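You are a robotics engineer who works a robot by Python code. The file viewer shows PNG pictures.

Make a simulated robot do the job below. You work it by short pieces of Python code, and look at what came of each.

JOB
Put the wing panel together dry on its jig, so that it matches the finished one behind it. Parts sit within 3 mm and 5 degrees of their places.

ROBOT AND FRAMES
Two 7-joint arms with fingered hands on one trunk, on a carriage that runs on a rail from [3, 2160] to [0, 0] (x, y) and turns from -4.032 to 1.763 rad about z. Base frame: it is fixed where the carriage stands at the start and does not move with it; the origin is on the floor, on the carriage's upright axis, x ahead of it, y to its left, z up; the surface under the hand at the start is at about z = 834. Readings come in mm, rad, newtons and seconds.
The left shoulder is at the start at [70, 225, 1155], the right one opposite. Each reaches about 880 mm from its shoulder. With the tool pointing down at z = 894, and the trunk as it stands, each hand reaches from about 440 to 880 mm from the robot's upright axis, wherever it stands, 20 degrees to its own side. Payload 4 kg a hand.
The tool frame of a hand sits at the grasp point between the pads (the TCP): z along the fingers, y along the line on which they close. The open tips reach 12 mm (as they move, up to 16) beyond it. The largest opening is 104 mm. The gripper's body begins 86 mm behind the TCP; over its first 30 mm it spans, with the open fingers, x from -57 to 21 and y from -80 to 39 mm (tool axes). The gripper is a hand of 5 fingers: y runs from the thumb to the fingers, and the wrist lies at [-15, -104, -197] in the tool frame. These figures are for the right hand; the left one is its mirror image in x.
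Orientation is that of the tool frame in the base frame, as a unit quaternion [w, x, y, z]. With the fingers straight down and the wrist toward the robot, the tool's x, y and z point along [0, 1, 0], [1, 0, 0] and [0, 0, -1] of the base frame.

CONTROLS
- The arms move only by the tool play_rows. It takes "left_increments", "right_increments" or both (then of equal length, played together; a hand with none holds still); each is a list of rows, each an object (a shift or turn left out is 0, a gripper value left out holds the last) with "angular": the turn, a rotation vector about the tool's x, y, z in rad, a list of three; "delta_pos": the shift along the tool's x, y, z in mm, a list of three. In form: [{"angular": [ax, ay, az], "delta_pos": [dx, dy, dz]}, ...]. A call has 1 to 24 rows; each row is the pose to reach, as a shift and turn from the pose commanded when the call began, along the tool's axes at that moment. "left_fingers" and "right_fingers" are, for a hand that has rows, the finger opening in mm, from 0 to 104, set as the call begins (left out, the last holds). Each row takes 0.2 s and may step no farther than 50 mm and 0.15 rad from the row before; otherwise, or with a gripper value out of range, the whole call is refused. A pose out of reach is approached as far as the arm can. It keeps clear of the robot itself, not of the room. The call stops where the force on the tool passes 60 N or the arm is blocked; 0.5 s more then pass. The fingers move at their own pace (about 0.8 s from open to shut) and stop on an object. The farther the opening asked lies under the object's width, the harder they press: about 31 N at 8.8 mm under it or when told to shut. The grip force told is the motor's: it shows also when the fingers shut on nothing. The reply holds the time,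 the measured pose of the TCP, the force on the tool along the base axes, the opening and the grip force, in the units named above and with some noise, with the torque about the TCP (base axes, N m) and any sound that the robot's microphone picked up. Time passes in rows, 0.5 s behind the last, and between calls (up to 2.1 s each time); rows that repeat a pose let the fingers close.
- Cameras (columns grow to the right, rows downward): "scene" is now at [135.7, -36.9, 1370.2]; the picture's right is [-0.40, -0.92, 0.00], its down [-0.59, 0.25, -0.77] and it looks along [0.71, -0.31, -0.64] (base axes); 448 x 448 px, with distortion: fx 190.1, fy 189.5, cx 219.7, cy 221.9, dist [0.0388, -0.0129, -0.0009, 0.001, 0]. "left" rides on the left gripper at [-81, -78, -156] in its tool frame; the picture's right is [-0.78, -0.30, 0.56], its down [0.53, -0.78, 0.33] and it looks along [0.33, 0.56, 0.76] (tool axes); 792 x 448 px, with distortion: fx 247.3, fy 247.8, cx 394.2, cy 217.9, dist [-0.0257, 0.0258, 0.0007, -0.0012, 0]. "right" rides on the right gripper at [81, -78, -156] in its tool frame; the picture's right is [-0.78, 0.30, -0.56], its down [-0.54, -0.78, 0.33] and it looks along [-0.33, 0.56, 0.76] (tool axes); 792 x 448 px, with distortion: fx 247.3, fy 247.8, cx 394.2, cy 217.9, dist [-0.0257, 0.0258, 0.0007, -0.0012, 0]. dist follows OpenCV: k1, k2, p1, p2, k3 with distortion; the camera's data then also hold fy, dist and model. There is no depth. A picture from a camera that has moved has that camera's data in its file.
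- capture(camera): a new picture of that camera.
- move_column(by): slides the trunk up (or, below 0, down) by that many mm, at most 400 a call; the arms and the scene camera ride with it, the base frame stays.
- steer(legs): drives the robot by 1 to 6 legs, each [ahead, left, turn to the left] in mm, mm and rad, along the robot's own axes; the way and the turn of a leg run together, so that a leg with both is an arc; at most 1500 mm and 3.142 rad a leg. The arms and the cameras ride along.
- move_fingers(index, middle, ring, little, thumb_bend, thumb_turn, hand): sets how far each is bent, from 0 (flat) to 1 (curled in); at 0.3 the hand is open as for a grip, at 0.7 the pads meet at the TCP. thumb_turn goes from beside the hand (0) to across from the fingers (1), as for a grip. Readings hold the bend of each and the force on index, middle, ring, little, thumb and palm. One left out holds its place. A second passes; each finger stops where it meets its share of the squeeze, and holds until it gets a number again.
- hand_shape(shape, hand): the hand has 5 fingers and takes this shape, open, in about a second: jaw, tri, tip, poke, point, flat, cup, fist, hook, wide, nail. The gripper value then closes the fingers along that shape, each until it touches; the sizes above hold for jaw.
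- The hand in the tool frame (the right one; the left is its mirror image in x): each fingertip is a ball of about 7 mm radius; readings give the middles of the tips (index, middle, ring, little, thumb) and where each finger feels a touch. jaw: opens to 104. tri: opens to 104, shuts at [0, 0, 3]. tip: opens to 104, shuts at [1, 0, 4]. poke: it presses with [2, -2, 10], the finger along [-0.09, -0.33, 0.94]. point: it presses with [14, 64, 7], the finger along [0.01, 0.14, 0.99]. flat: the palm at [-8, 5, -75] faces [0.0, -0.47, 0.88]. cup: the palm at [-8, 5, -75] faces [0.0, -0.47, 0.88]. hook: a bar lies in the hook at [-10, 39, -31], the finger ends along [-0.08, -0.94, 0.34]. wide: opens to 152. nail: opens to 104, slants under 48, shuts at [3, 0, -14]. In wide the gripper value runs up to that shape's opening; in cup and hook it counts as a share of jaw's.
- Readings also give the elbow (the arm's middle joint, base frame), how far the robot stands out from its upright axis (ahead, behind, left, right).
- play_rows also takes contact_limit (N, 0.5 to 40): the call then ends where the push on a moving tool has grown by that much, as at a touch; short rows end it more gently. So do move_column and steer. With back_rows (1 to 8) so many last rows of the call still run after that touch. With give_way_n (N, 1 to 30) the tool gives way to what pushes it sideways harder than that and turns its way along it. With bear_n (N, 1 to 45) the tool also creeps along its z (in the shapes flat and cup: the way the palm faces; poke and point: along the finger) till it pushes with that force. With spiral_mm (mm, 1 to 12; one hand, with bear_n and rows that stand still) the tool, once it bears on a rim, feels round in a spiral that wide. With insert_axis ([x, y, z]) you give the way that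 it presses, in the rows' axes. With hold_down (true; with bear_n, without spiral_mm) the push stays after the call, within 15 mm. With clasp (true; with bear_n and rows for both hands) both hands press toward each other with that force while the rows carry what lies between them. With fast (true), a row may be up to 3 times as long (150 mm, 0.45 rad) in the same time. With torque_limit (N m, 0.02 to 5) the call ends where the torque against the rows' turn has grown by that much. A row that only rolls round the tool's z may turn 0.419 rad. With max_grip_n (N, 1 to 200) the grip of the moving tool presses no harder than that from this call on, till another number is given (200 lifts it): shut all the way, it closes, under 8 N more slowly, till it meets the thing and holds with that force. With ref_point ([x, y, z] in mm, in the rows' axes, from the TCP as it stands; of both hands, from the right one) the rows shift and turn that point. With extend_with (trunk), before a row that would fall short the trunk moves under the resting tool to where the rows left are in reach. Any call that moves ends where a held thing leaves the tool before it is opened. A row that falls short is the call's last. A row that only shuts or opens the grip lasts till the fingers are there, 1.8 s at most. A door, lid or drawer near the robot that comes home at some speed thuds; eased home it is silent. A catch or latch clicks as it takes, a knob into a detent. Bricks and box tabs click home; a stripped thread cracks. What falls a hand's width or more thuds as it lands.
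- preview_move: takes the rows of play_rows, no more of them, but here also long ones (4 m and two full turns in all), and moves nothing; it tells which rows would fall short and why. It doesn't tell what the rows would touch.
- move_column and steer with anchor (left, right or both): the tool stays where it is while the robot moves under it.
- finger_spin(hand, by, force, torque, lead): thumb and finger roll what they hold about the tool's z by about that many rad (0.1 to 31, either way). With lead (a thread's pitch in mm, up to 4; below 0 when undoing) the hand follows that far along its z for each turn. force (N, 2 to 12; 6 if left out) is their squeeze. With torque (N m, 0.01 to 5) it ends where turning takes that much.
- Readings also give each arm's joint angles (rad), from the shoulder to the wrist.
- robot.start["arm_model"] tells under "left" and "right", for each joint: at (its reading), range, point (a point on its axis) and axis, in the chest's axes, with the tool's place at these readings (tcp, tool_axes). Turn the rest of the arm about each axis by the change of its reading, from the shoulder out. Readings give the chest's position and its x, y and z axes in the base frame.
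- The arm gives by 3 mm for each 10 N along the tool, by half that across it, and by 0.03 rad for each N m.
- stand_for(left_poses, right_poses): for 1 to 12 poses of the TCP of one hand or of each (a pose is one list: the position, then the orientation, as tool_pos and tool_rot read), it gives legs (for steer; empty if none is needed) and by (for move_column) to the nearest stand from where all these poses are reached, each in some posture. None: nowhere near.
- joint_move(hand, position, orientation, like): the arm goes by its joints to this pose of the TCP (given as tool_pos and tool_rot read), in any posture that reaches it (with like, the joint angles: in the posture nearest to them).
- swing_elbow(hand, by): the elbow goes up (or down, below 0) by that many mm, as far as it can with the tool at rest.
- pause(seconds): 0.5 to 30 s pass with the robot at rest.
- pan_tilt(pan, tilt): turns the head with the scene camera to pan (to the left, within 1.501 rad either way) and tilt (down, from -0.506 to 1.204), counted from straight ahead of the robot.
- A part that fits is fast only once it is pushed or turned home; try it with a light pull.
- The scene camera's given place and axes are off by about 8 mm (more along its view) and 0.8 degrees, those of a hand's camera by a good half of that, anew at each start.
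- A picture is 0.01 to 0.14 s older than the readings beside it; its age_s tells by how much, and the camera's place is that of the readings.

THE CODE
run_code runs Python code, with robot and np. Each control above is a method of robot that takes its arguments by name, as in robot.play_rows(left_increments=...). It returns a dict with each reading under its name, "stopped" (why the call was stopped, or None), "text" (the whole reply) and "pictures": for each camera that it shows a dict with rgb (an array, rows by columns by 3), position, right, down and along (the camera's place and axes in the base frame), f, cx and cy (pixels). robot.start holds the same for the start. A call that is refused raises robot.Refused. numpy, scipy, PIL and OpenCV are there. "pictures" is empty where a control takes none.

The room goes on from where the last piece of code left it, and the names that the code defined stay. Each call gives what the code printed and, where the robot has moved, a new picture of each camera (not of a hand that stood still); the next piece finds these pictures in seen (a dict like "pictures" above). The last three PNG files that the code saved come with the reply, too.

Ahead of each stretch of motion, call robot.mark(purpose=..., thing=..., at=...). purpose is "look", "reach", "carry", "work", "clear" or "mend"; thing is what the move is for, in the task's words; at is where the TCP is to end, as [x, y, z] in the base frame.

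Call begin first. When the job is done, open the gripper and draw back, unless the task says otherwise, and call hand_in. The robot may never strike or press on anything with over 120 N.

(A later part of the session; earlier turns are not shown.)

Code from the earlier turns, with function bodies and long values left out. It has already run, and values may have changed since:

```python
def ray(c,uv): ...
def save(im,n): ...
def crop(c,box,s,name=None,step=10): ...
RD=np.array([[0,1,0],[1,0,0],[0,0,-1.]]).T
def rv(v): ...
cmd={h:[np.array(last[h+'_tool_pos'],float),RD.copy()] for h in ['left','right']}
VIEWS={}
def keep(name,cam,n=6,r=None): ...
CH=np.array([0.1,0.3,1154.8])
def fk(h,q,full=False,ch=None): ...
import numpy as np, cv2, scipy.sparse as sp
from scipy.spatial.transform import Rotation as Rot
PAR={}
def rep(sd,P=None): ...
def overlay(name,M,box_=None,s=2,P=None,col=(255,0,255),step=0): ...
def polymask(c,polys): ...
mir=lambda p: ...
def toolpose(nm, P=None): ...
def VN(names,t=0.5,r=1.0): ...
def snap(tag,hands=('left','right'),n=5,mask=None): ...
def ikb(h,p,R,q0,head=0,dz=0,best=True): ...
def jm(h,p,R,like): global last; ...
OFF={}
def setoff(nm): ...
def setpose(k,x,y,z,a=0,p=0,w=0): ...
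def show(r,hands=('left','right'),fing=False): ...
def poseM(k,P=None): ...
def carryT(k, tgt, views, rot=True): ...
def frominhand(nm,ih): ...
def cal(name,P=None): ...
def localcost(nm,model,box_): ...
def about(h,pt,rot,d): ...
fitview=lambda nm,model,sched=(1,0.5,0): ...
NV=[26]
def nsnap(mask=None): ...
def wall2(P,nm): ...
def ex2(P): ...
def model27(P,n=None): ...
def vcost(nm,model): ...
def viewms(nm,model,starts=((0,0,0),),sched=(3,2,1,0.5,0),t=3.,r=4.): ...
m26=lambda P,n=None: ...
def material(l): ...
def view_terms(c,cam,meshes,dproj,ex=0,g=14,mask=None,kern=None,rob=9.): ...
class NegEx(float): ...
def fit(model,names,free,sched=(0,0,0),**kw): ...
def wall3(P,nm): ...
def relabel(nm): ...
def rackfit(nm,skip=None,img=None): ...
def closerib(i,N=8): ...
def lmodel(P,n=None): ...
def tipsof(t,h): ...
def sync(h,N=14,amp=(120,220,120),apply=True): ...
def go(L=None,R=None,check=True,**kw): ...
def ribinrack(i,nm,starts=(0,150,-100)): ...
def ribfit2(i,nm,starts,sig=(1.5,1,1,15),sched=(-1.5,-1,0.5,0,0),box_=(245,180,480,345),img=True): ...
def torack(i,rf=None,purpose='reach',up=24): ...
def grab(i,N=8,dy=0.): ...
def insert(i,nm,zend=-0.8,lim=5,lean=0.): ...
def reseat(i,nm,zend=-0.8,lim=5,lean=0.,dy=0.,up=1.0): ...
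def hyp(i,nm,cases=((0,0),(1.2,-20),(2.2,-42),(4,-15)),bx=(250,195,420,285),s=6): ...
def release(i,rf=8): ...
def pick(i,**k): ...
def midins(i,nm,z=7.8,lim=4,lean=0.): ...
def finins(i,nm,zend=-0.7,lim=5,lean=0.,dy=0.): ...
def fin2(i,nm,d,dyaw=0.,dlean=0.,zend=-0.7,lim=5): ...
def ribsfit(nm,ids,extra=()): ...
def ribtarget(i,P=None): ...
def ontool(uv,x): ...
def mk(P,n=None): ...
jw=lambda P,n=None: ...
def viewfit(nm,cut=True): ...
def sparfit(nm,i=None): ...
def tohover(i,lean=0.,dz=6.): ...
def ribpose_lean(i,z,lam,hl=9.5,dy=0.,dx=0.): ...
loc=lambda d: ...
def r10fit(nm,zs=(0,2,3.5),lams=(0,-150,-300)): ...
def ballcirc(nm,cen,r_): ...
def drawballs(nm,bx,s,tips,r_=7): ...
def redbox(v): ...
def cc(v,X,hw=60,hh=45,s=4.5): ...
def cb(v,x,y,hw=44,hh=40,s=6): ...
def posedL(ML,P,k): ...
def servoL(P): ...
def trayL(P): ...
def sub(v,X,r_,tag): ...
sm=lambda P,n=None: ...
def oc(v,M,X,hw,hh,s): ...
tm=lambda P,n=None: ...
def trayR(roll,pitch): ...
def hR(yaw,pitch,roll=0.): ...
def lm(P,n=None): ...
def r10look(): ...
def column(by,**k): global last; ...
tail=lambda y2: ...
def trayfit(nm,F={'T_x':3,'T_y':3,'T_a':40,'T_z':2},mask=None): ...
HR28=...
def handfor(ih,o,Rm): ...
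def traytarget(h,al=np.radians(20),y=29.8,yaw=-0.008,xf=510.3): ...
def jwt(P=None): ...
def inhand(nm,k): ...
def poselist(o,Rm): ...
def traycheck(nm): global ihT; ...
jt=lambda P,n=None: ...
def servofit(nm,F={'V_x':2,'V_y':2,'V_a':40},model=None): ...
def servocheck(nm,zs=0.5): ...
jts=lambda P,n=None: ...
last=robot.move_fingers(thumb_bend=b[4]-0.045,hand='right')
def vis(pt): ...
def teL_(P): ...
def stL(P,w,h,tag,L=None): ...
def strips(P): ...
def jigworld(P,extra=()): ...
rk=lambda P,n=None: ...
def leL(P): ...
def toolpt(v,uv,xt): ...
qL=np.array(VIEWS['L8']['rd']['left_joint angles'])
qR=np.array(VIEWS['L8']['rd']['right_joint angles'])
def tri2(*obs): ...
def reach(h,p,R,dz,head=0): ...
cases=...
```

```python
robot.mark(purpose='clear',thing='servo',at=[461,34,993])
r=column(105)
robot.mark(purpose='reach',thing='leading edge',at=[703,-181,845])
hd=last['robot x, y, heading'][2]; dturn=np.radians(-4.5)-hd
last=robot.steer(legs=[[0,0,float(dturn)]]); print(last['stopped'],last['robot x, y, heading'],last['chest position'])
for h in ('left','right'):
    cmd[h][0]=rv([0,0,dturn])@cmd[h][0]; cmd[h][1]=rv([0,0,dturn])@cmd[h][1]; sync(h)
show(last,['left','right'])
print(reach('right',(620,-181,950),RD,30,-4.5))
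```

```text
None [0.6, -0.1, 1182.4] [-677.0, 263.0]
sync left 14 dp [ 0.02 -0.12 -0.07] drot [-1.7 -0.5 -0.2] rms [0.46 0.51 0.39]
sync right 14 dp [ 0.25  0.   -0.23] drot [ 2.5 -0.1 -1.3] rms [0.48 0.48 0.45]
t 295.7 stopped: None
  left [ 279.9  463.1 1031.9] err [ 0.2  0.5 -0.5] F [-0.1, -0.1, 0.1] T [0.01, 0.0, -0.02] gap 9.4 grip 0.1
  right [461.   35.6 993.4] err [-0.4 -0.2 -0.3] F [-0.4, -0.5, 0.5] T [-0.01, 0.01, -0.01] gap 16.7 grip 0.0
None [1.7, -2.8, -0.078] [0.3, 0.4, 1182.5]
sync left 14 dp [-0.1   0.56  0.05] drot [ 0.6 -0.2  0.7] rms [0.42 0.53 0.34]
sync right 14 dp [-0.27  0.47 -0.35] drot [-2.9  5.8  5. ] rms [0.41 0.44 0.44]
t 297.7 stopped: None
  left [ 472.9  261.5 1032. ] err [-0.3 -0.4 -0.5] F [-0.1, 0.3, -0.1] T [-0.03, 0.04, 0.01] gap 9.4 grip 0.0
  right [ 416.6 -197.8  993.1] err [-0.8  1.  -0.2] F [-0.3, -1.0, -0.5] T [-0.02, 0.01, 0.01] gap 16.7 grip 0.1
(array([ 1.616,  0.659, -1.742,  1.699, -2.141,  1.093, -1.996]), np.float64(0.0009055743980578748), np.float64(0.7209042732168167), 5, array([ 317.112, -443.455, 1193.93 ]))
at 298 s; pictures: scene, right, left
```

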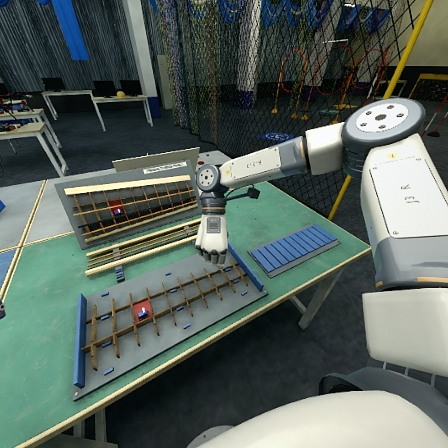

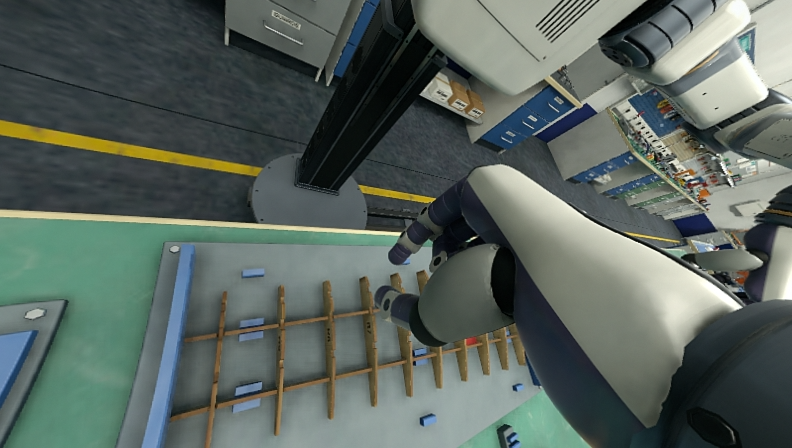

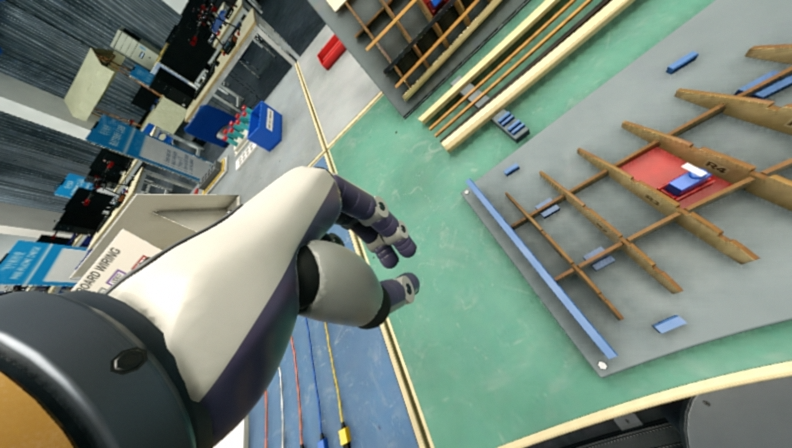

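```python
nms=snap('118',mask=HR28)
q0=np.array(last['right_joint angles']); Hh=rv([0,0,-0.078]); ch=CH+[0,0,28]
q1=reach('right',(640,-181,985),RD,28,-4.5)[0]; print(q1.round(2))
for t in np.linspace(0,1,11):
    a,B,J=fk('right',q0+t*(q1-q0),True,ch); a=Hh@a;B=Hh@B
    print(round(t,1),a.round(),'z axis',B[:,2].round(2),'cam',(a+B@[81,-78,-156]).round(),'elbow',(Hh@J[3]).round())
```

```text
L118 cam-tcp [ 472.5  261.  1032.3] -cmd [-0.7 -0.9 -0.1] rot [-2.2 -1.4  1.7] -read [-0.4 -0.5  0.3]
R118 cam-tcp [ 416.6 -200.3  993.3] -cmd [-0.7 -1.5 -0.1] rot [-1.3  2.1 -0.2] -read [ 0.  -2.5  0.2]
[ 1.68  0.63 -1.72  1.62 -2.05  1.11 -2.08]
0.0 [ 418. -197.  995.] z axis [-0.04  0.01 -1.  ] cam [ 452. -306. 1149.] elbow [ 298. -428. 1310.]
0.1 [ 459. -330. 1024.] z axis [ 0.27 -0.01 -0.96] cam [ 449. -436. 1184.] elbow [ 222. -477. 1344.]
0.2 [ 457. -446. 1044.] z axis [ 0.48  0.   -0.88] cam [ 419. -551. 1201.] elbow [ 144. -516. 1342.]
0.3 [ 436. -525. 1033.] z axis [ 0.62  0.08 -0.78] cam [ 387. -634. 1183.] elbow [  80. -545. 1307.]
0.4 [ 424. -554.  993.] z axis [ 0.69  0.23 -0.68] cam [ 380. -675. 1136.] elbow [  44. -563. 1249.]
0.5 [ 439. -533.  943.] z axis [ 0.68  0.44 -0.59] cam [ 415. -663. 1083.] elbow [  44. -570. 1185.]
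0.6 [ 478. -471.  905.] z axis [ 0.54  0.66 -0.53] cam [ 483. -597. 1051.] elbow [  79. -565. 1130.]
0.7 [ 526. -384.  893.] z axis [ 0.3   0.79 -0.54] cam [ 556. -482. 1056.] elbow [ 139. -548. 1101.]
0.8 [ 569. -295.  906.] z axis [ 0.02  0.74 -0.67] cam [ 599. -340. 1091.] elbow [ 211. -521. 1105.]
0.9 [ 605. -224.  936.] z axis [-0.11  0.46 -0.88] cam [ 596. -200. 1127.] elbow [ 277. -482. 1143.]
1.0 [ 640. -181.  985.] z axis [-0.  0. -1.] cam [ 562. -100. 1141.] elbow [ 323. -434. 1210.]
at 298 s; pictures: none, as the robot has not moved
```

```python
try:
    jm('right',(640,-181,985),RD,q1); sync('right'); print(last['text'][-400:])
except robot.Refused as e: print('refused',e)
```

```text
t 304.1 stopped: None
  right [ 639.8 -179.6  985.4] err [-0.2  1.4  0.4] F [-0.3, 0.5, 0.6] T [0.0, 0.01, 0.01] gap 16.7 grip 0.1
[1.656, 0.618, -1.691, 1.611, -2.051, 1.131, -2.091]
sync right 14 dp [ 0.05 -0.17 -0.22] drot [-0.6 -1.3 -0.3] rms [0.47 0.47 0.41]
 2.5]]
right_joint angles: [1.656, 0.618, -1.691, 1.611, -2.051, 1.131, -2.091]
right_elbow: [321.0, -433.6, 1204.7]
trunk travel left (down, up): [-677.0, 263.0]
robot x, y, heading: [1.7, -2.9, -0.08]
stands out: [696.0, 320.0, 2383.0, 476.0]
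chest position: [-0.2, -0.6, 1182.7]
chest axes: [[0.9965, -0.0832, 0.0], [0.0832, 0.9965, -0.0002], [0.0001, 0.0002, 1.0]]
head pan, tilt: [-0.407, 0.691]
at 304 s; pictures: scene, right
```

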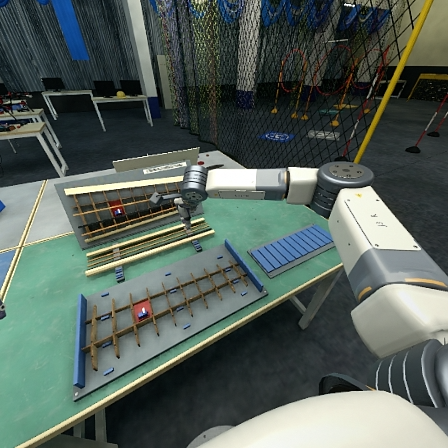

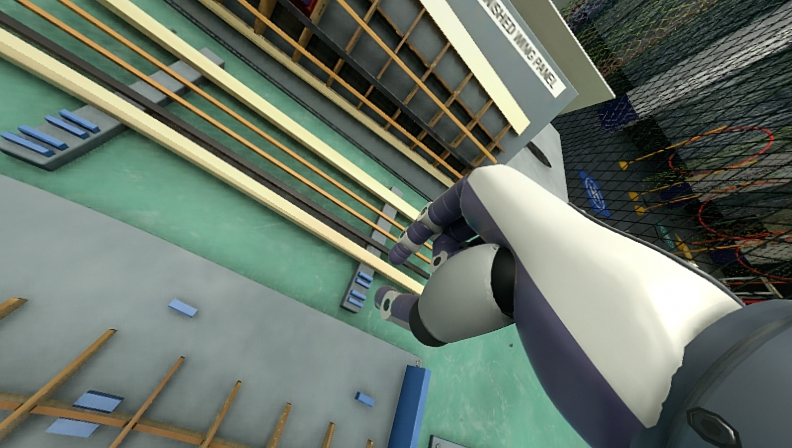

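```python
keep('R119','right',5); VIEWS['R119']['mask']=polymask(VIEWS['R119'],[HR28]); VIEWS['R119']['cmd']=(cmd['right'][0].copy(),cmd['right'][1].copy())
last=robot.hand_shape(shape='tip',hand='left'); sync('left')
def prev2(L,R):
    kw={}
    for h,wps in (('left',L),('right',R)):
        p0,R0_=cmd[h]
        kw[h+'_increments']=[{'delta_pos':[float(x) for x in R0_.T@(np.array(p)-p0)],'angular':[float(x) for x in Rot.from_matrix(R0_.T@Rr).as_rotvec()]} for p,Rr in wps]
    r=robot.preview_move(**kw); print(r['text'].split('\nright fingertips')[0].split('\nleft fingertips')[0])
RL=hR(0,4); RR=hR(0,1)
prev2([((640,60,985),RL),((704,39,885),RL),((704,39,846),RL),((690,39,900),RL),((383,39,900),RL),((383,39,846),RL)],[((660,-181,960),RR),((701,-181,885),RR),((701,-181,846),RR),((690,-181,900),RR),((392,-181,900),RR),((392,-181,846),RR)])
r=go(L=[((660,60,960),RL),((703,39,880),RL)],R=[((690,-181,925),RR),((700,-181,878),RR)],lf=19,rf=19,step=42,rad=40)
print(last['left_fingertips'],last['right_fingertips'])
nL,nR=snap('120',mask=HR28)
```

```text
sync left 14 dp [-0.19 -0.17  0.11] drot [-1.5  0.6  0.2] rms [0.4  0.51 0.36]
every row is in reach
t 307.8 stopped: None
  left [703.4  37.9 880.6] err [ 0.4 -1.1  0.6] F [0.5, -0.6, -0.2] T [-0.01, -0.01, -0.02] gap 18.8 grip 0.1
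  right [ 699.7 -181.9  877.5] err [-0.3 -0.9 -0.5] F [0.6, 0.3, -0.4] T [0.0, 0.02, 0.02] gap 21.1 grip 0.2
sync left 14 dp [ 0.25 -0.33  0.41] drot [0.  0.1 0.2] rms [0.41 0.49 0.36]
sync right 14 dp [-0.24  0.24 -0.07] drot [-1.   1.4 -0.1] rms [0.39 0.52 0.5 ]
[[-0.8, 17.3, 3.8], [9.3, -3.1, -46.8], [25.6, -6.9, -55.1], [35.5, -9.5, -60.9], [-0.3, -17.3, 3.3]] [[0.4, 16.8, 3.6], [-9.1, -3.6, -48.5], [-24.8, -6.9, -55.3], [-36.9, -8.3, -61.4], [-0.3, -18.0, 3.2]]
L120 cam-tcp [705.4  37.8 881.2] -cmd [ 2.1 -0.8  0.8] rot [ 4.6 -0.2 -0.9] -read [ 2.  -0.1  0.6]
R120 cam-tcp [ 699.2 -180.6  878.2] -cmd [-0.6  0.1  0.2] rot [ 2.2  3.8 -7.4] -read [-0.5  1.3  0.7]
at 308 s; pictures: scene, right, left
```

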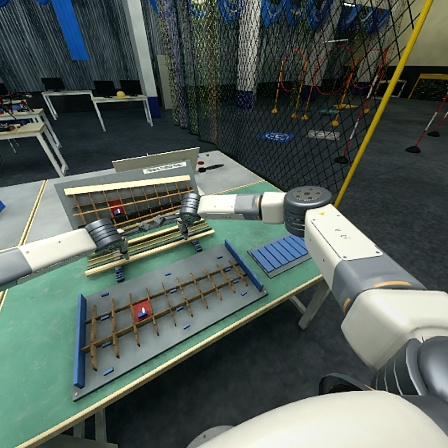

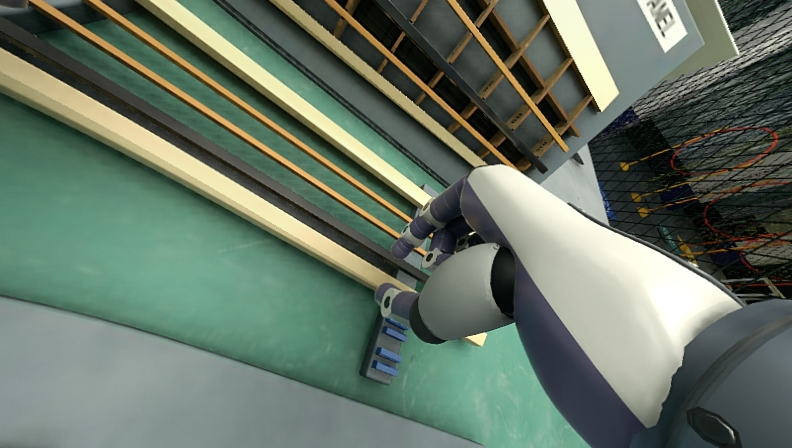

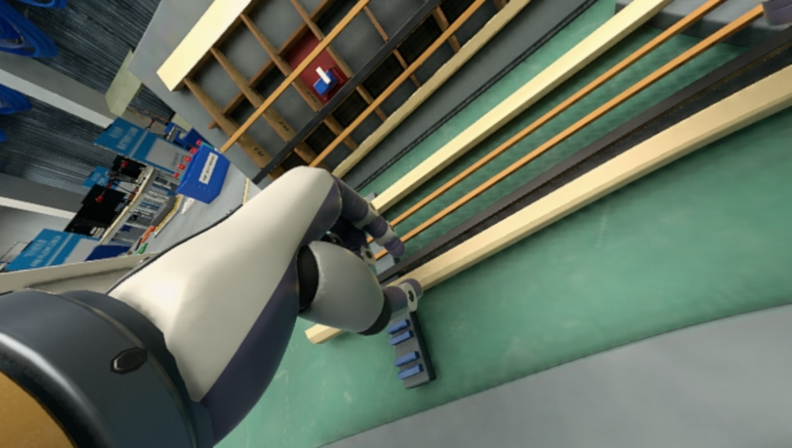

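```python
HRT=[(368,298),(372,282),(388,279),(420,279),(422,268),(418,256),(405,260),(387,254),(392,232),(412,205),(440,182),(470,160),(520,160),(792,290),(792,448),(560,448),(500,340),(420,347),(385,322)]
def remask(v,hp=HRT):
    c=VIEWS[v]; c['mask']=polymask(c,[hp,[(0,0),(45,0),(45,50),(0,50)]] if c['cam']=='right' else [mir(hp),mir([(0,0),(45,0),(45,50),(0,50)])])
jall=lambda P,n=None: jigworld(P)+posedL(trayL(P),P,'T')+sm(P)
def vfit(v,model=None,sch=(-2.5,-1.5,-1,0.5,0)):
    model=model or jall
    sd=fit(model,[v],VN([v],1.5,0.6),sched=sch,neff=100,verbose=False); cost=vcost(v,model); setoff(v)
    h=VIEWS[v]['cam']; print(v,'corr',np.round([PAR[k] for k in sd],1),'cost',round(cost,1),'tcp',toolpose(v)[0].round(1),'off',OFF[h][0].round(1))
for v in ('L118','R119','L120','R120'):
    remask(v); vfit(v)
vs=['L118','R119','L120','R120','R109','R108']
F={'LE_x':1,'LE_y':1,'LE_a':3,'TE_x':1,'TE_y':1,'TE_a':3,'C_x':1,'C_y':1,'C_a':3,'N1_x':1,'N1_y':1,'N1_a':3,'N2_x':1,'N2_y':1,'N2_a':3,'capw':.5,'caph':.5,'stw':.5,'sth':.5,'Ewr':3,'Ewt':3,'Efr':2,'Eft':2,'Ebr':2,'Ebt':2,'EL':2,'len0':1,'lemr':2,'lezr':2,'lemt':2,'lezt':2,'lehr':2,'leht':2,'lex1':1}
sd=fit(jall,vs,{**F,**VN(['L118','R119','L120','R120'],1.5,0.6)},sched=(1,0.5,0,0),neff=200,verbose=False,g=20); rep({k:v for k,v in sd.items() if '.' not in k})
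save(overlay('R120',jall(PAR),(200,80,520,390),3),'a.png'); save(overlay('L120',jall(PAR),(280,80,600,390),3),'b.png'); save(overlay('R109',jall(PAR),(100,0,290,210),5),'c.png')
```

```text
L118 corr [ 0.3 -0.5 -0.3  0.4 -1.1 -1.6] cost 8.6 tcp [ 473.1  260.4 1032.2] off [-0.  -1.5 -0.3]
R119 corr [-0.1 -0.3 -0.2 -1.  -2.3  1.4] cost 9.6 tcp [ 640.4 -180.7  984.9] off [0.3 0.5 0.1]
L120 corr [-2.1 -1.2  1.4  0.1  2.3  0. ] cost 6.8 tcp [702.9  36.7 882.4] off [-0.3 -2.   2. ]
R120 corr [ 1.   0.3  2.3 -1.1  4.4  2.9] cost 9.8 tcp [ 699.8 -180.2  880.2] off [0.  0.6 2.3]
LE_x 696.66(0.04), LE_y -70.99(0.11), LE_a -13.19(0.18), TE_x 801.48(0.07), TE_y -70.02(0.64), TE_a -2.20(0.43), C_x 727.92(0.08), C_y -70.42(0.16), C_a -0.96(0.26), N1_x 752.32(0.04), N1_y -70.48(0.14), N1_a -1.58(0.18), N2_x 776.44(0.05), N2_y -70.54(0.14), N2_a -1.80(0.21), capw 7.49(0.09), caph 5.88(0.10), stw 4.89(0.03), sth 4.43(0.04), Ewr 23.09(0.84), Ewt 24.68(1.30), Efr 9.45(0.16), Eft 6.25(0.09), Ebr 2.52(0.88), Ebt 2.02(1.26), EL 250.48(0.65), len0 8.86(0.10), lemr 4.77(0.48), lezr 17.11(1.10), lemt -0.50(0.30), lezt 9.53(0.65), lehr 21.90(0.32), leht 13.46(0.24), lex1 705.98(0.14)
at 308 s; pictures: a.png, b.png, c.png
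```

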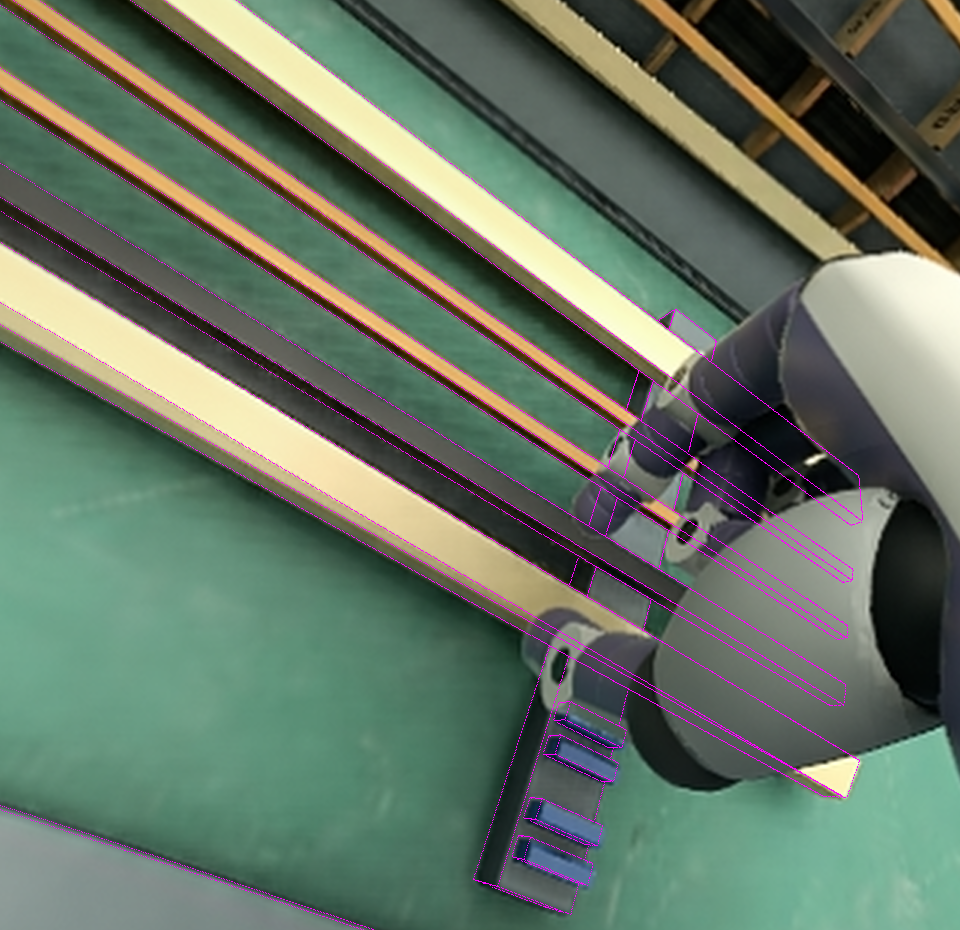

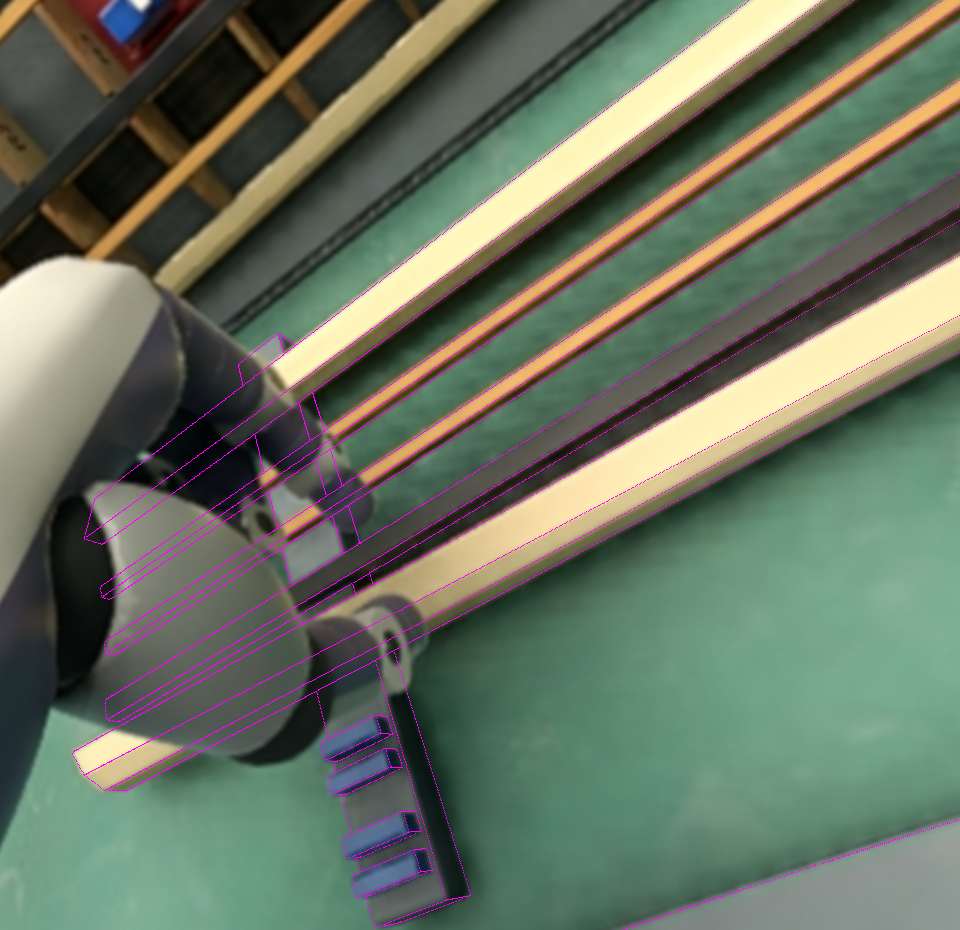

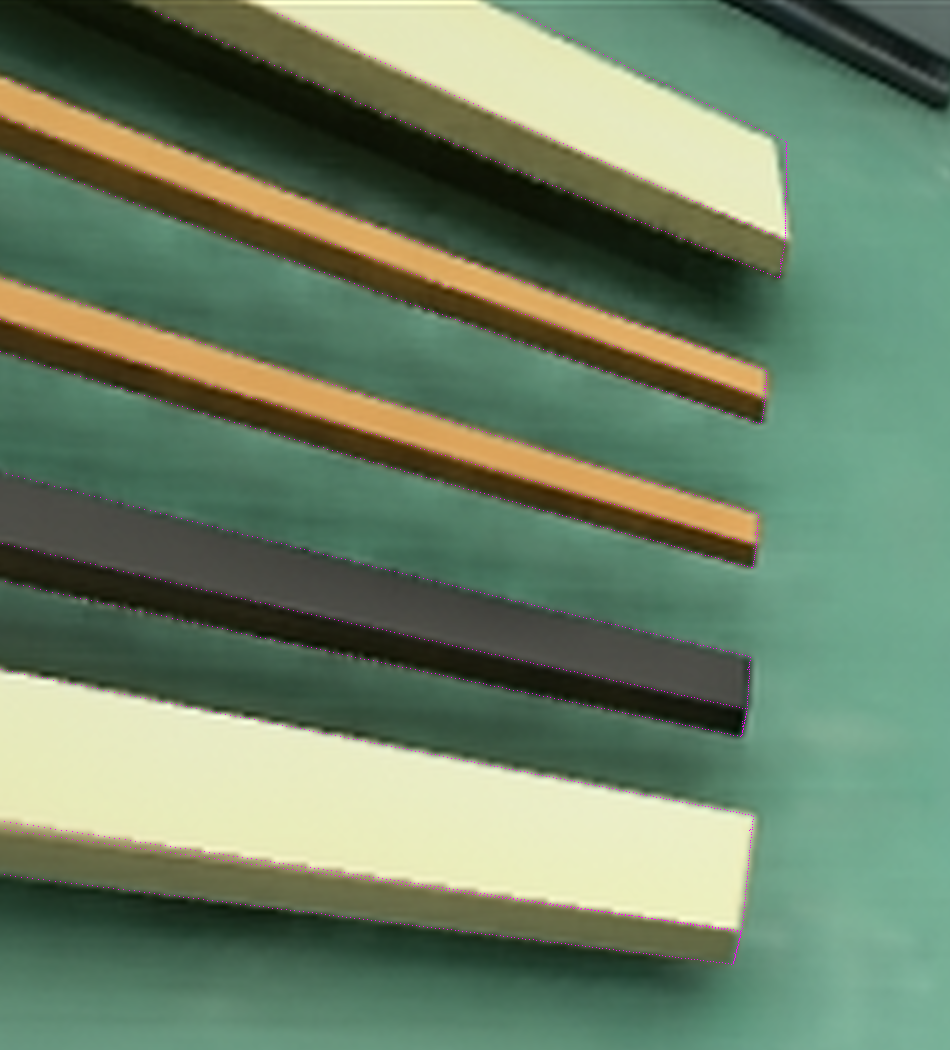

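```python
def balls(v,k):
    tp,tR=toolpose(v); h=VIEWS[v]['cam']; ft=VIEWS[v]['rd'][h+'_fingertips']; p,R=poseM(k)
    return [(R.T@(tp+tR@np.array(ft[j])-p)).round(1) for j in (0,4)]
for v in ('L120','R120'):
    print(v,toolpose(v)[0].round(1),VIEWS[v]['cmd'][0].round(1),VIEWS[v]['rd'][VIEWS[v]['cam']+'_tool_pos'],[round(PAR[k],1) for k in VN([v],1,1)],balls(v,'LE'))
```

```text
L120 [703.1  36.7 881.9] [703.3  38.7 880.4] [703.4, 37.9, 880.6] [-2.2, -1.0, 0.9, -0.3, 0.7, -0.3] [array([ 22.5, 107.2,  46.7]), array([-12. , 107.3,  44.8])]
R120 [ 699.9 -180.9  879.6] [ 699.8 -180.8  877.9] [699.7, -181.9, 877.5] [0.8, -0.3, 1.4, -1.1, 1.6, 2.0] [array([  21.5, -109.4,   43.6]), array([ -13.3, -110.3,   43.6])]
at 308 s; pictures: none, as the robot has not moved
```

```python
def toidx(v,k,loc,gap,dz=0.):
    # command that puts the index ball at loc (part frame) for the given opening, hand orientation unchanged
    h=VIEWS[v]['cam']; tp,tR=toolpose(v); cp,cR=VIEWS[v]['cmd']; p,R=poseM(k)
    ft=np.array([0.4 if h=='right' else -0.6,(gap+14.4)/2-0.3,3.7])
    return (cp+(p+R@np.array(loc,float))-(tp+tR@ft)+[0,0,dz],cR)
tL=toidx('L120','LE',(20.1,110,10.3),15.5,0.4); tR_=toidx('R120','LE',(20.5,-110,8.5),15.5,0.4); print(tL[0].round(1),tR_[0].round(1))
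r=go(L=[(tL[0]+[0,0,18],tL[1]),tL],R=[(tR_[0]+[0,0,18],tR_[1]),tR_],lf=15.5,rf=15.5,step=8,rad=5,contact_limit=2.5)
def snap2(hp=HRT,model=None):
    t=str(NV[0]); NV[0]+=1; vs=snap(t,mask=hp)
    for v in vs: remask(v,hp)
    return vs
NV[0]=121
vs=snap2()
for v in vs: vfit(v); print(balls(v,'LE'))
def pair(vs,model,bx=(340,215,440,325),s=7):
    bl=(792-bx[2]-4,bx[1],792-bx[0]-4,bx[3])
    save(np.hstack([overlay(vs[0],model(PAR),bl,s,col=(0,255,255)),overlay(vs[1],model(PAR),bx,s,col=(0,255,255))]),'a.png')
pair(vs,jall)
```

```text
[703.5  41.3 844.5] [ 700.9 -181.4  843.4]
t 310.0 stopped: None
  left [702.1  41.4 843.6] err [-1.4  0.1 -0.9] F [-0.1, -0.8, 0.4] T [0.0, -0.01, 0.01] gap 17.2 grip 0.2
  right [ 699.7 -181.5  843. ] err [-1.2 -0.1 -0.4] F [-0.4, 0.8, -0.6] T [-0.01, -0.01, -0.02] gap 14.7 grip 0.2
sync left 14 dp [ 0.37  0.06 -0.11] drot [ 0.2 -2.7 -0. ] rms [0.53 0.57 0.53]
sync right 14 dp [0.21 0.33 0.21] drot [ 1.6 -1.6  0.2] rms [0.45 0.48 0.51]
L121 cam-tcp [704.3  40.3 843.4] -cmd [ 0.4 -1.  -0.9] rot [ 3.5  2.2 -0.8] -read [ 2.2 -1.1 -0.2]
R121 cam-tcp [ 701.1 -181.9  843.9] -cmd [ 0.  -0.8  0.3] rot [ 0.9  3.9 -7.9] -read [ 1.4 -0.4  0.9]
L121 corr [-0.1 -0.9  2.3 -0.4  2.7 -0.2] cost 7.5 tcp [703.9  39.3 845.5] off [-0.1 -2.   1.1]
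[array([ 20.6, 109.5,  10.2]), array([-10.8, 108.8,   8.6])]
R121 corr [-0.5  1.3  0.8 -1.   3.5  3.2] cost 9.3 tcp [ 700.3 -180.5  844.5] off [-0.8  0.6  0.9]
[array([  19.4, -108.7,    8.3]), array([ -10.8, -109.6,    8.4])]
at 310 s; pictures: scene, right, left, a.png
```

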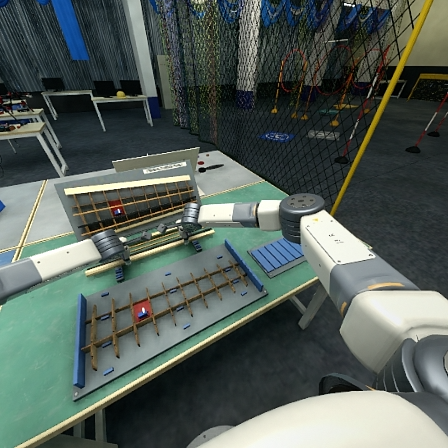

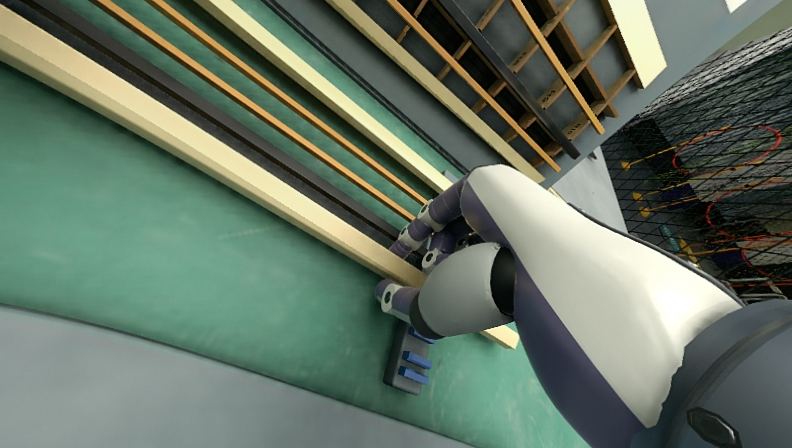

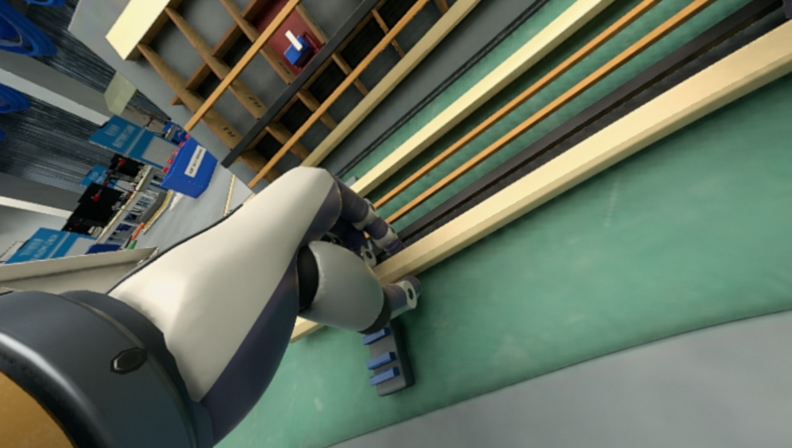

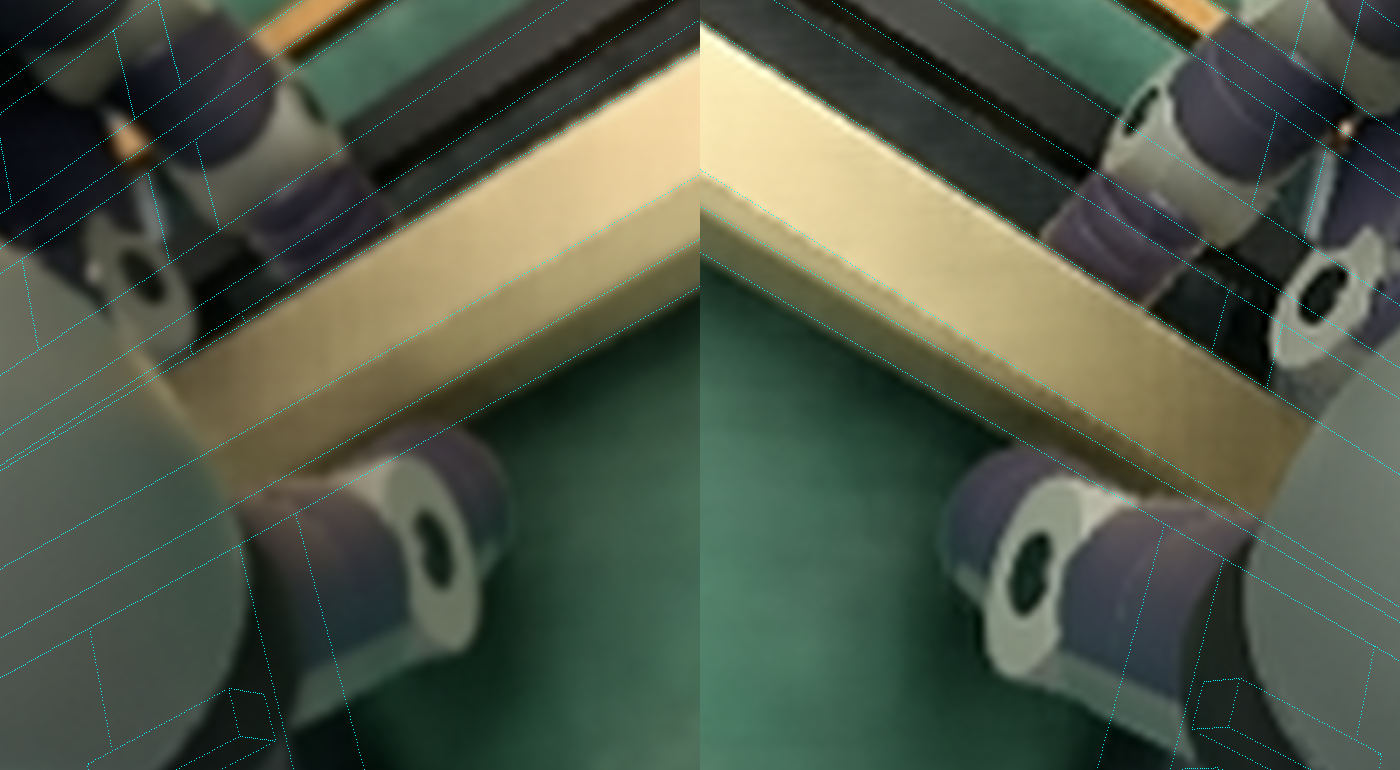

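```python
def here(h,d=(0,0,0)): return (cmd[h][0]+np.array(d,float),cmd[h][1].copy())
r=go(L=[here('left')],R=[here('right')],lf=0,rf=0,n=1,max_grip_n=7)
print(last['left_fingertips'][0],last['left_fingertips'][4],last['right_fingertips'][0],last['right_fingertips'][4])
robot.mark(purpose='carry',thing='leading edge',at=[392,-181,845])
r=go(L=[here('left',(-2,0,22))],R=[here('right',(-2,0,22))],step=10)
print(last['left_fingertips'][0],last['left_fingertips'][4],last['right_fingertips'][0],last['right_fingertips'][4])
vs=snap2()
LE0=[PAR['LE_'+a] for a in 'xyzapw']
setpose('LE',LE0[0]-3.2,LE0[1],LE0[2]+22,LE0[3],0,0)
def stripfit(vs,k,F=None,sch=(-2,-1,0.5,0,0),t=1.5):
    F=F or {k+'_x':2,k+'_y':1.5,k+'_z':1.5,k+'_a':8,k+'_p':8,k+'_w':60}
    sd=fit(jall,vs,{**F,**VN(vs,t,0.6)},sched=sch,neff=200,verbose=False,g=20); rep({a:b for a,b in sd.items() if '.' not in a})
    for v in vs: setoff(v); print(v,'tcp',toolpose(v)[0].round(1),'off',OFF[VIEWS[v]['cam']][0].round(1),'cost',round(vcost(v,jall),1),'balls',balls(v,k))
stripfit(vs,'LE')
pair(vs,jall,(300,200,530,370),3)
```

```text
t 311.1 stopped: None
  left [702.   41.7 843.8] err [-1.9  0.4 -0.6] F [-0.03, 0.01, 0.27] T [0.0, 0.05, -0.04] gap 10.2 grip 6.5
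  right [ 699.6 -181.6  843.1] err [-1.5 -0.5 -0.5] F [0.24, 0.06, -0.01] T [0.02, 0.01, 0.0] gap 5.3 grip 6.7
   left_touch : [[-1.1, 7.5, 3.2], None, None, None, [-0.2, -5.3, 2.0]]
   right_touch : [[0.7, 6.3, 5.1], None, None, None, [-0.2, -6.1, 2.6]]
sync left 14 dp [-0.29 -0.39 -0.25] drot [-1.4  2.2 -0.6] rms [0.48 0.42 0.38]
sync right 14 dp [-0.35 -0.25  0.24] drot [0.6 0.4 0.4] rms [0.49 0.34 0.36]
[-0.4, 10.6, 3.9] [0.5, -10.5, 2.3] [1.1, 9.6, 5.4] [-0.3, -11.4, 3.2]
t 312.4 stopped: None
  left [701.2  41.7 865.8] err [-0.4  0.7 -0.3] F [0.9, 0.6, 1.3] T [0.02, 0.02, -0.03] gap 10.2 grip 6.7
  right [ 699.1 -180.7  866.1] err [0.4 0.6 0.2] F [0.0, 0.9, -0.5] T [-0.01, -0.02, -0.04] gap 4.9 grip 6.8
   left_touch : [[-1.0, 6.5, 2.4], None, None, None, [0.7, -4.9, 2.6]]
   right_touch : [[1.4, 6.1, 5.1], None, None, None, [0.0, -6.6, 2.6]]
sync left 14 dp [ 0.01 -0.04  0.34] drot [-0.4  0.2 -0.6] rms [0.49 0.4  0.62]
sync right 14 dp [ 0.32  0.08 -0.25] drot [ 0.1 -0.2 -0. ] rms [0.41 0.59 0.43]
[-0.4, 10.6, 3.9] [0.5, -10.5, 2.3] [2.4, 10.0, 4.8] [0.5, -12.3, 3.3]
L122 cam-tcp [702.5  41.  867.1] -cmd [0.9 0.1 0.7] rot [ 4.5 -0.8 -0.1] -read [ 1.3 -0.7  1.3]
R122 cam-tcp [ 700.  -180.7  864.3] -cmd [ 0.9  0.5 -1.3] rot [-0.5  4.3 -6.1] -read [ 0.9 -0.  -1.8]
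LE_x 695.75(0.17), LE_y -70.76(1.42), LE_z 854.35(0.34), LE_a -17.09(2.36), LE_p 5.58(4.37), LE_w -5.78(10.49)
L122 tcp [702.4  41.  866.9] off [0.7 0.1 0.5] cost 6.7 balls [array([ 15.6, 111.7,   8.7]), array([ -5.6, 112.3,   9. ])]
R122 tcp [ 699.1 -181.2  866.6] off [0.  0.1 1. ] cost 7.2 balls [array([  15.3, -107.8,    8.1]), array([  -7. , -109.9,    9.5])]
at 312 s; pictures: scene, right, left, a.png
```

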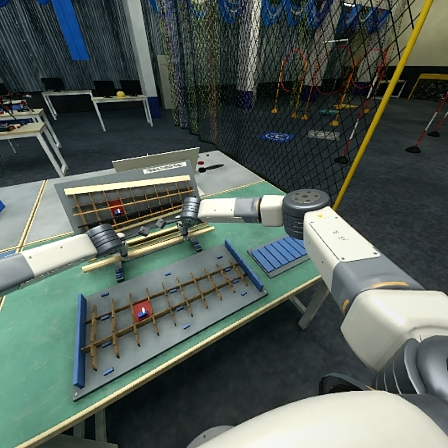

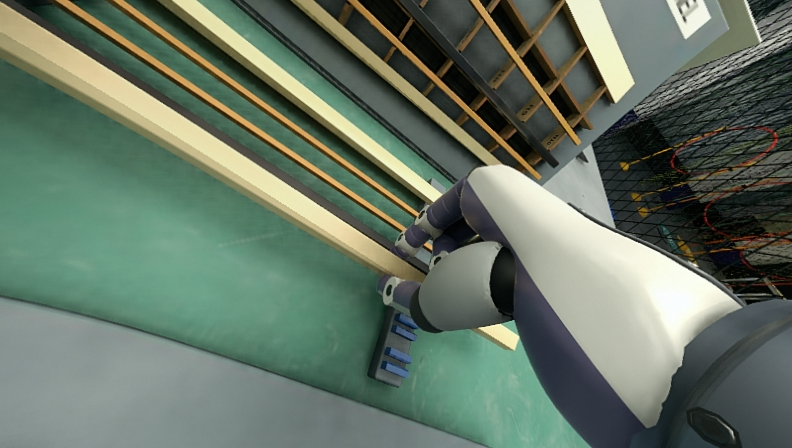

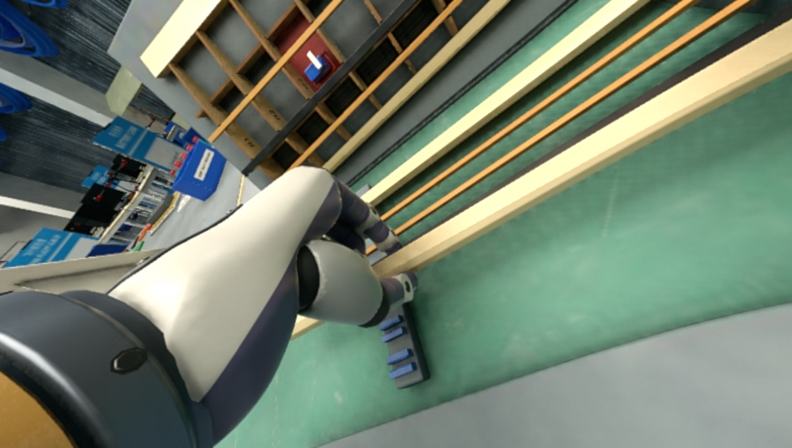

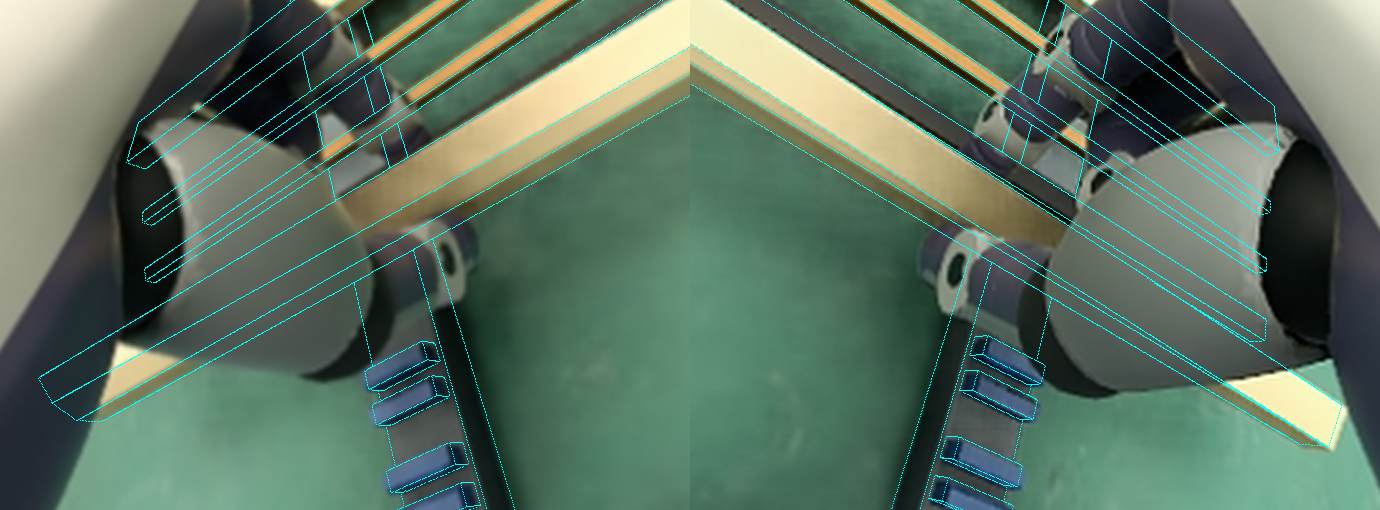

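```python
HRT=[(372,298),(374,279),(388,274),(412,279),(418,268),(414,256),(402,259),(389,250),(392,232),(412,205),(440,182),(470,160),(520,160),(792,290),(792,448),(575,448),(540,398),(520,350),(511,323),(490,328),(460,335),(425,337),(405,320),(385,313)]
for v in vs: remask(v,HRT)
stripfit(vs,'LE',sch=(1,0.5,0,0))
def ih2(vs,k): return [inhand(v,k) for v in vs]
def prior2(vs,k,ih):
    a=[frominhand(v,i) for v,i in zip(vs,ih)]
    # strip pose from both hands' grip points
    P_=[];Q_=[]
    for v,i in zip(vs,ih):
        loc=i[1].T@(np.array([0,0,3.])-i[0]); tp,tR=toolpose(v); P_.append(loc); Q_.append(tp+tR@[0,0,3.])
    R0_=Rot.from_matrix([toolpose(v)[1]@i[1] for v,i in zip(vs,ih)]).mean().as_matrix()
    u=R0_@(P_[0]-P_[1]); w=Q_[0]-Q_[1]; u/=np.linalg.norm(u); w/=np.linalg.norm(w); R1_=rv(np.cross(u,w))@R0_
    o=np.mean(Q_,0)-R1_@np.mean(P_,0); setpose(k,*poselist(o,R1_)); print('prior',np.round(poselist(o,R1_),1))
ihS=ih2(vs,'LE')
def two(k,tgts,vs):
    L=[];R=[]
    for tg in tgts:
        t=carryT(k,tg,vs); L.append(t['left']); R.append(t['right'])
    return dict(L=L,R=R)
LEt=(382.5,-70.7,832.7,40.5,0,0)
r=go(**two('LE',[(680,-70.7,884,-12,0,0),(400,-70.7,884,38,0,0),(382,-70.7,873,40.5,0,0)],vs),step=38,rad=25)
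vs=snap2(HRT); prior2(vs,'LE',ihS); stripfit(vs,'LE')
print(last['left_joint angles'],last['right_joint angles'])
pair(vs,jall,(300,200,530,370),3)
```

```text
LE_x 695.77(0.16), LE_y -71.21(1.11), LE_z 854.30(0.33), LE_a -19.77(1.63), LE_p 1.02(3.14), LE_w -5.87(9.53)
L122 tcp [702.4  41.  866.9] off [0.8 0.1 0.4] cost 7.0 balls [array([ 15.3, 112.2,   9.2]), array([ -5.8, 112.7,   9.4])]
R122 tcp [ 699.2 -181.2  866.5] off [0.2 0.  0.8] cost 7.0 balls [array([  15.7, -107.4,    7.5]), array([  -6.6, -109.6,    8.9])]
t 315.3 stopped: None
  left [380.9  42.7 884.7] err [-0.2  1.1 -0.3] F [-0.6, 3.5, -0.1] T [-0.01, -0.01, 0.01] gap 10.1 grip 7.0
  right [ 389.5 -178.9  884.1] err [-2.5  1.4 -0.3] F [-0.1, -2.2, -0.4] T [-0.01, -0.01, 0.03] gap 4.5 grip 6.6
   left_touch : [[-0.6, 7.4, 2.8], None, None, None, [0.3, -4.6, 3.0]]
   right_touch : [[1.4, 5.4, 4.2], None, None, None, [-0.3, -7.1, 3.0]]
sync left 14 dp [ 0.06 -0.27 -0.25] drot [-0.6 -0.8  0.6] rms [0.46 0.41 0.6 ]
sync right 14 dp [-0.18 -0.16  0.03] drot [-0.1  1.4 -0.2] rms [0.46 0.51 0.36]
L123 cam-tcp [381.3  42.2 886.2] -cmd [0.1 0.9 1.5] rot [5.4 3.4 3.6] -read [ 0.4 -0.5  1.5]
R123 cam-tcp [ 391.4 -179.2  883.5] -cmd [-0.4  1.3 -0.9] rot [ 2.5 -5.2 -2.3] -read [ 1.9 -0.3 -0.6]
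prior [381.4 -69.8 872.5  40.6  11.3  -3.1]
LE_x 381.23(0.18), LE_y -70.15(1.04), LE_z 872.54(0.33), LE_a 38.36(1.55), LE_p 2.72(3.03), LE_w -3.57(8.76)
L123 tcp [381.1  40.9 886. ] off [-0.1 -0.5  1.2] cost 9.0 balls [array([ 15. , 110.9,   9.9]), array([ -6.2, 111.3,  10.2])]
R123 tcp [ 391.7 -180.2  883.8] off [-0.   0.2 -0.6] cost 11.6 balls [array([  16.7, -109.5,    8. ]), array([  -5.6, -110.7,    8.6])]
[1.536, 0.442, -1.983, 2.443, -2.492, 1.759, -0.927] [1.433, 0.953, -1.861, 2.473, -2.613, 1.337, -1.574]
at 315 s; pictures: scene, right, left, a.png
```

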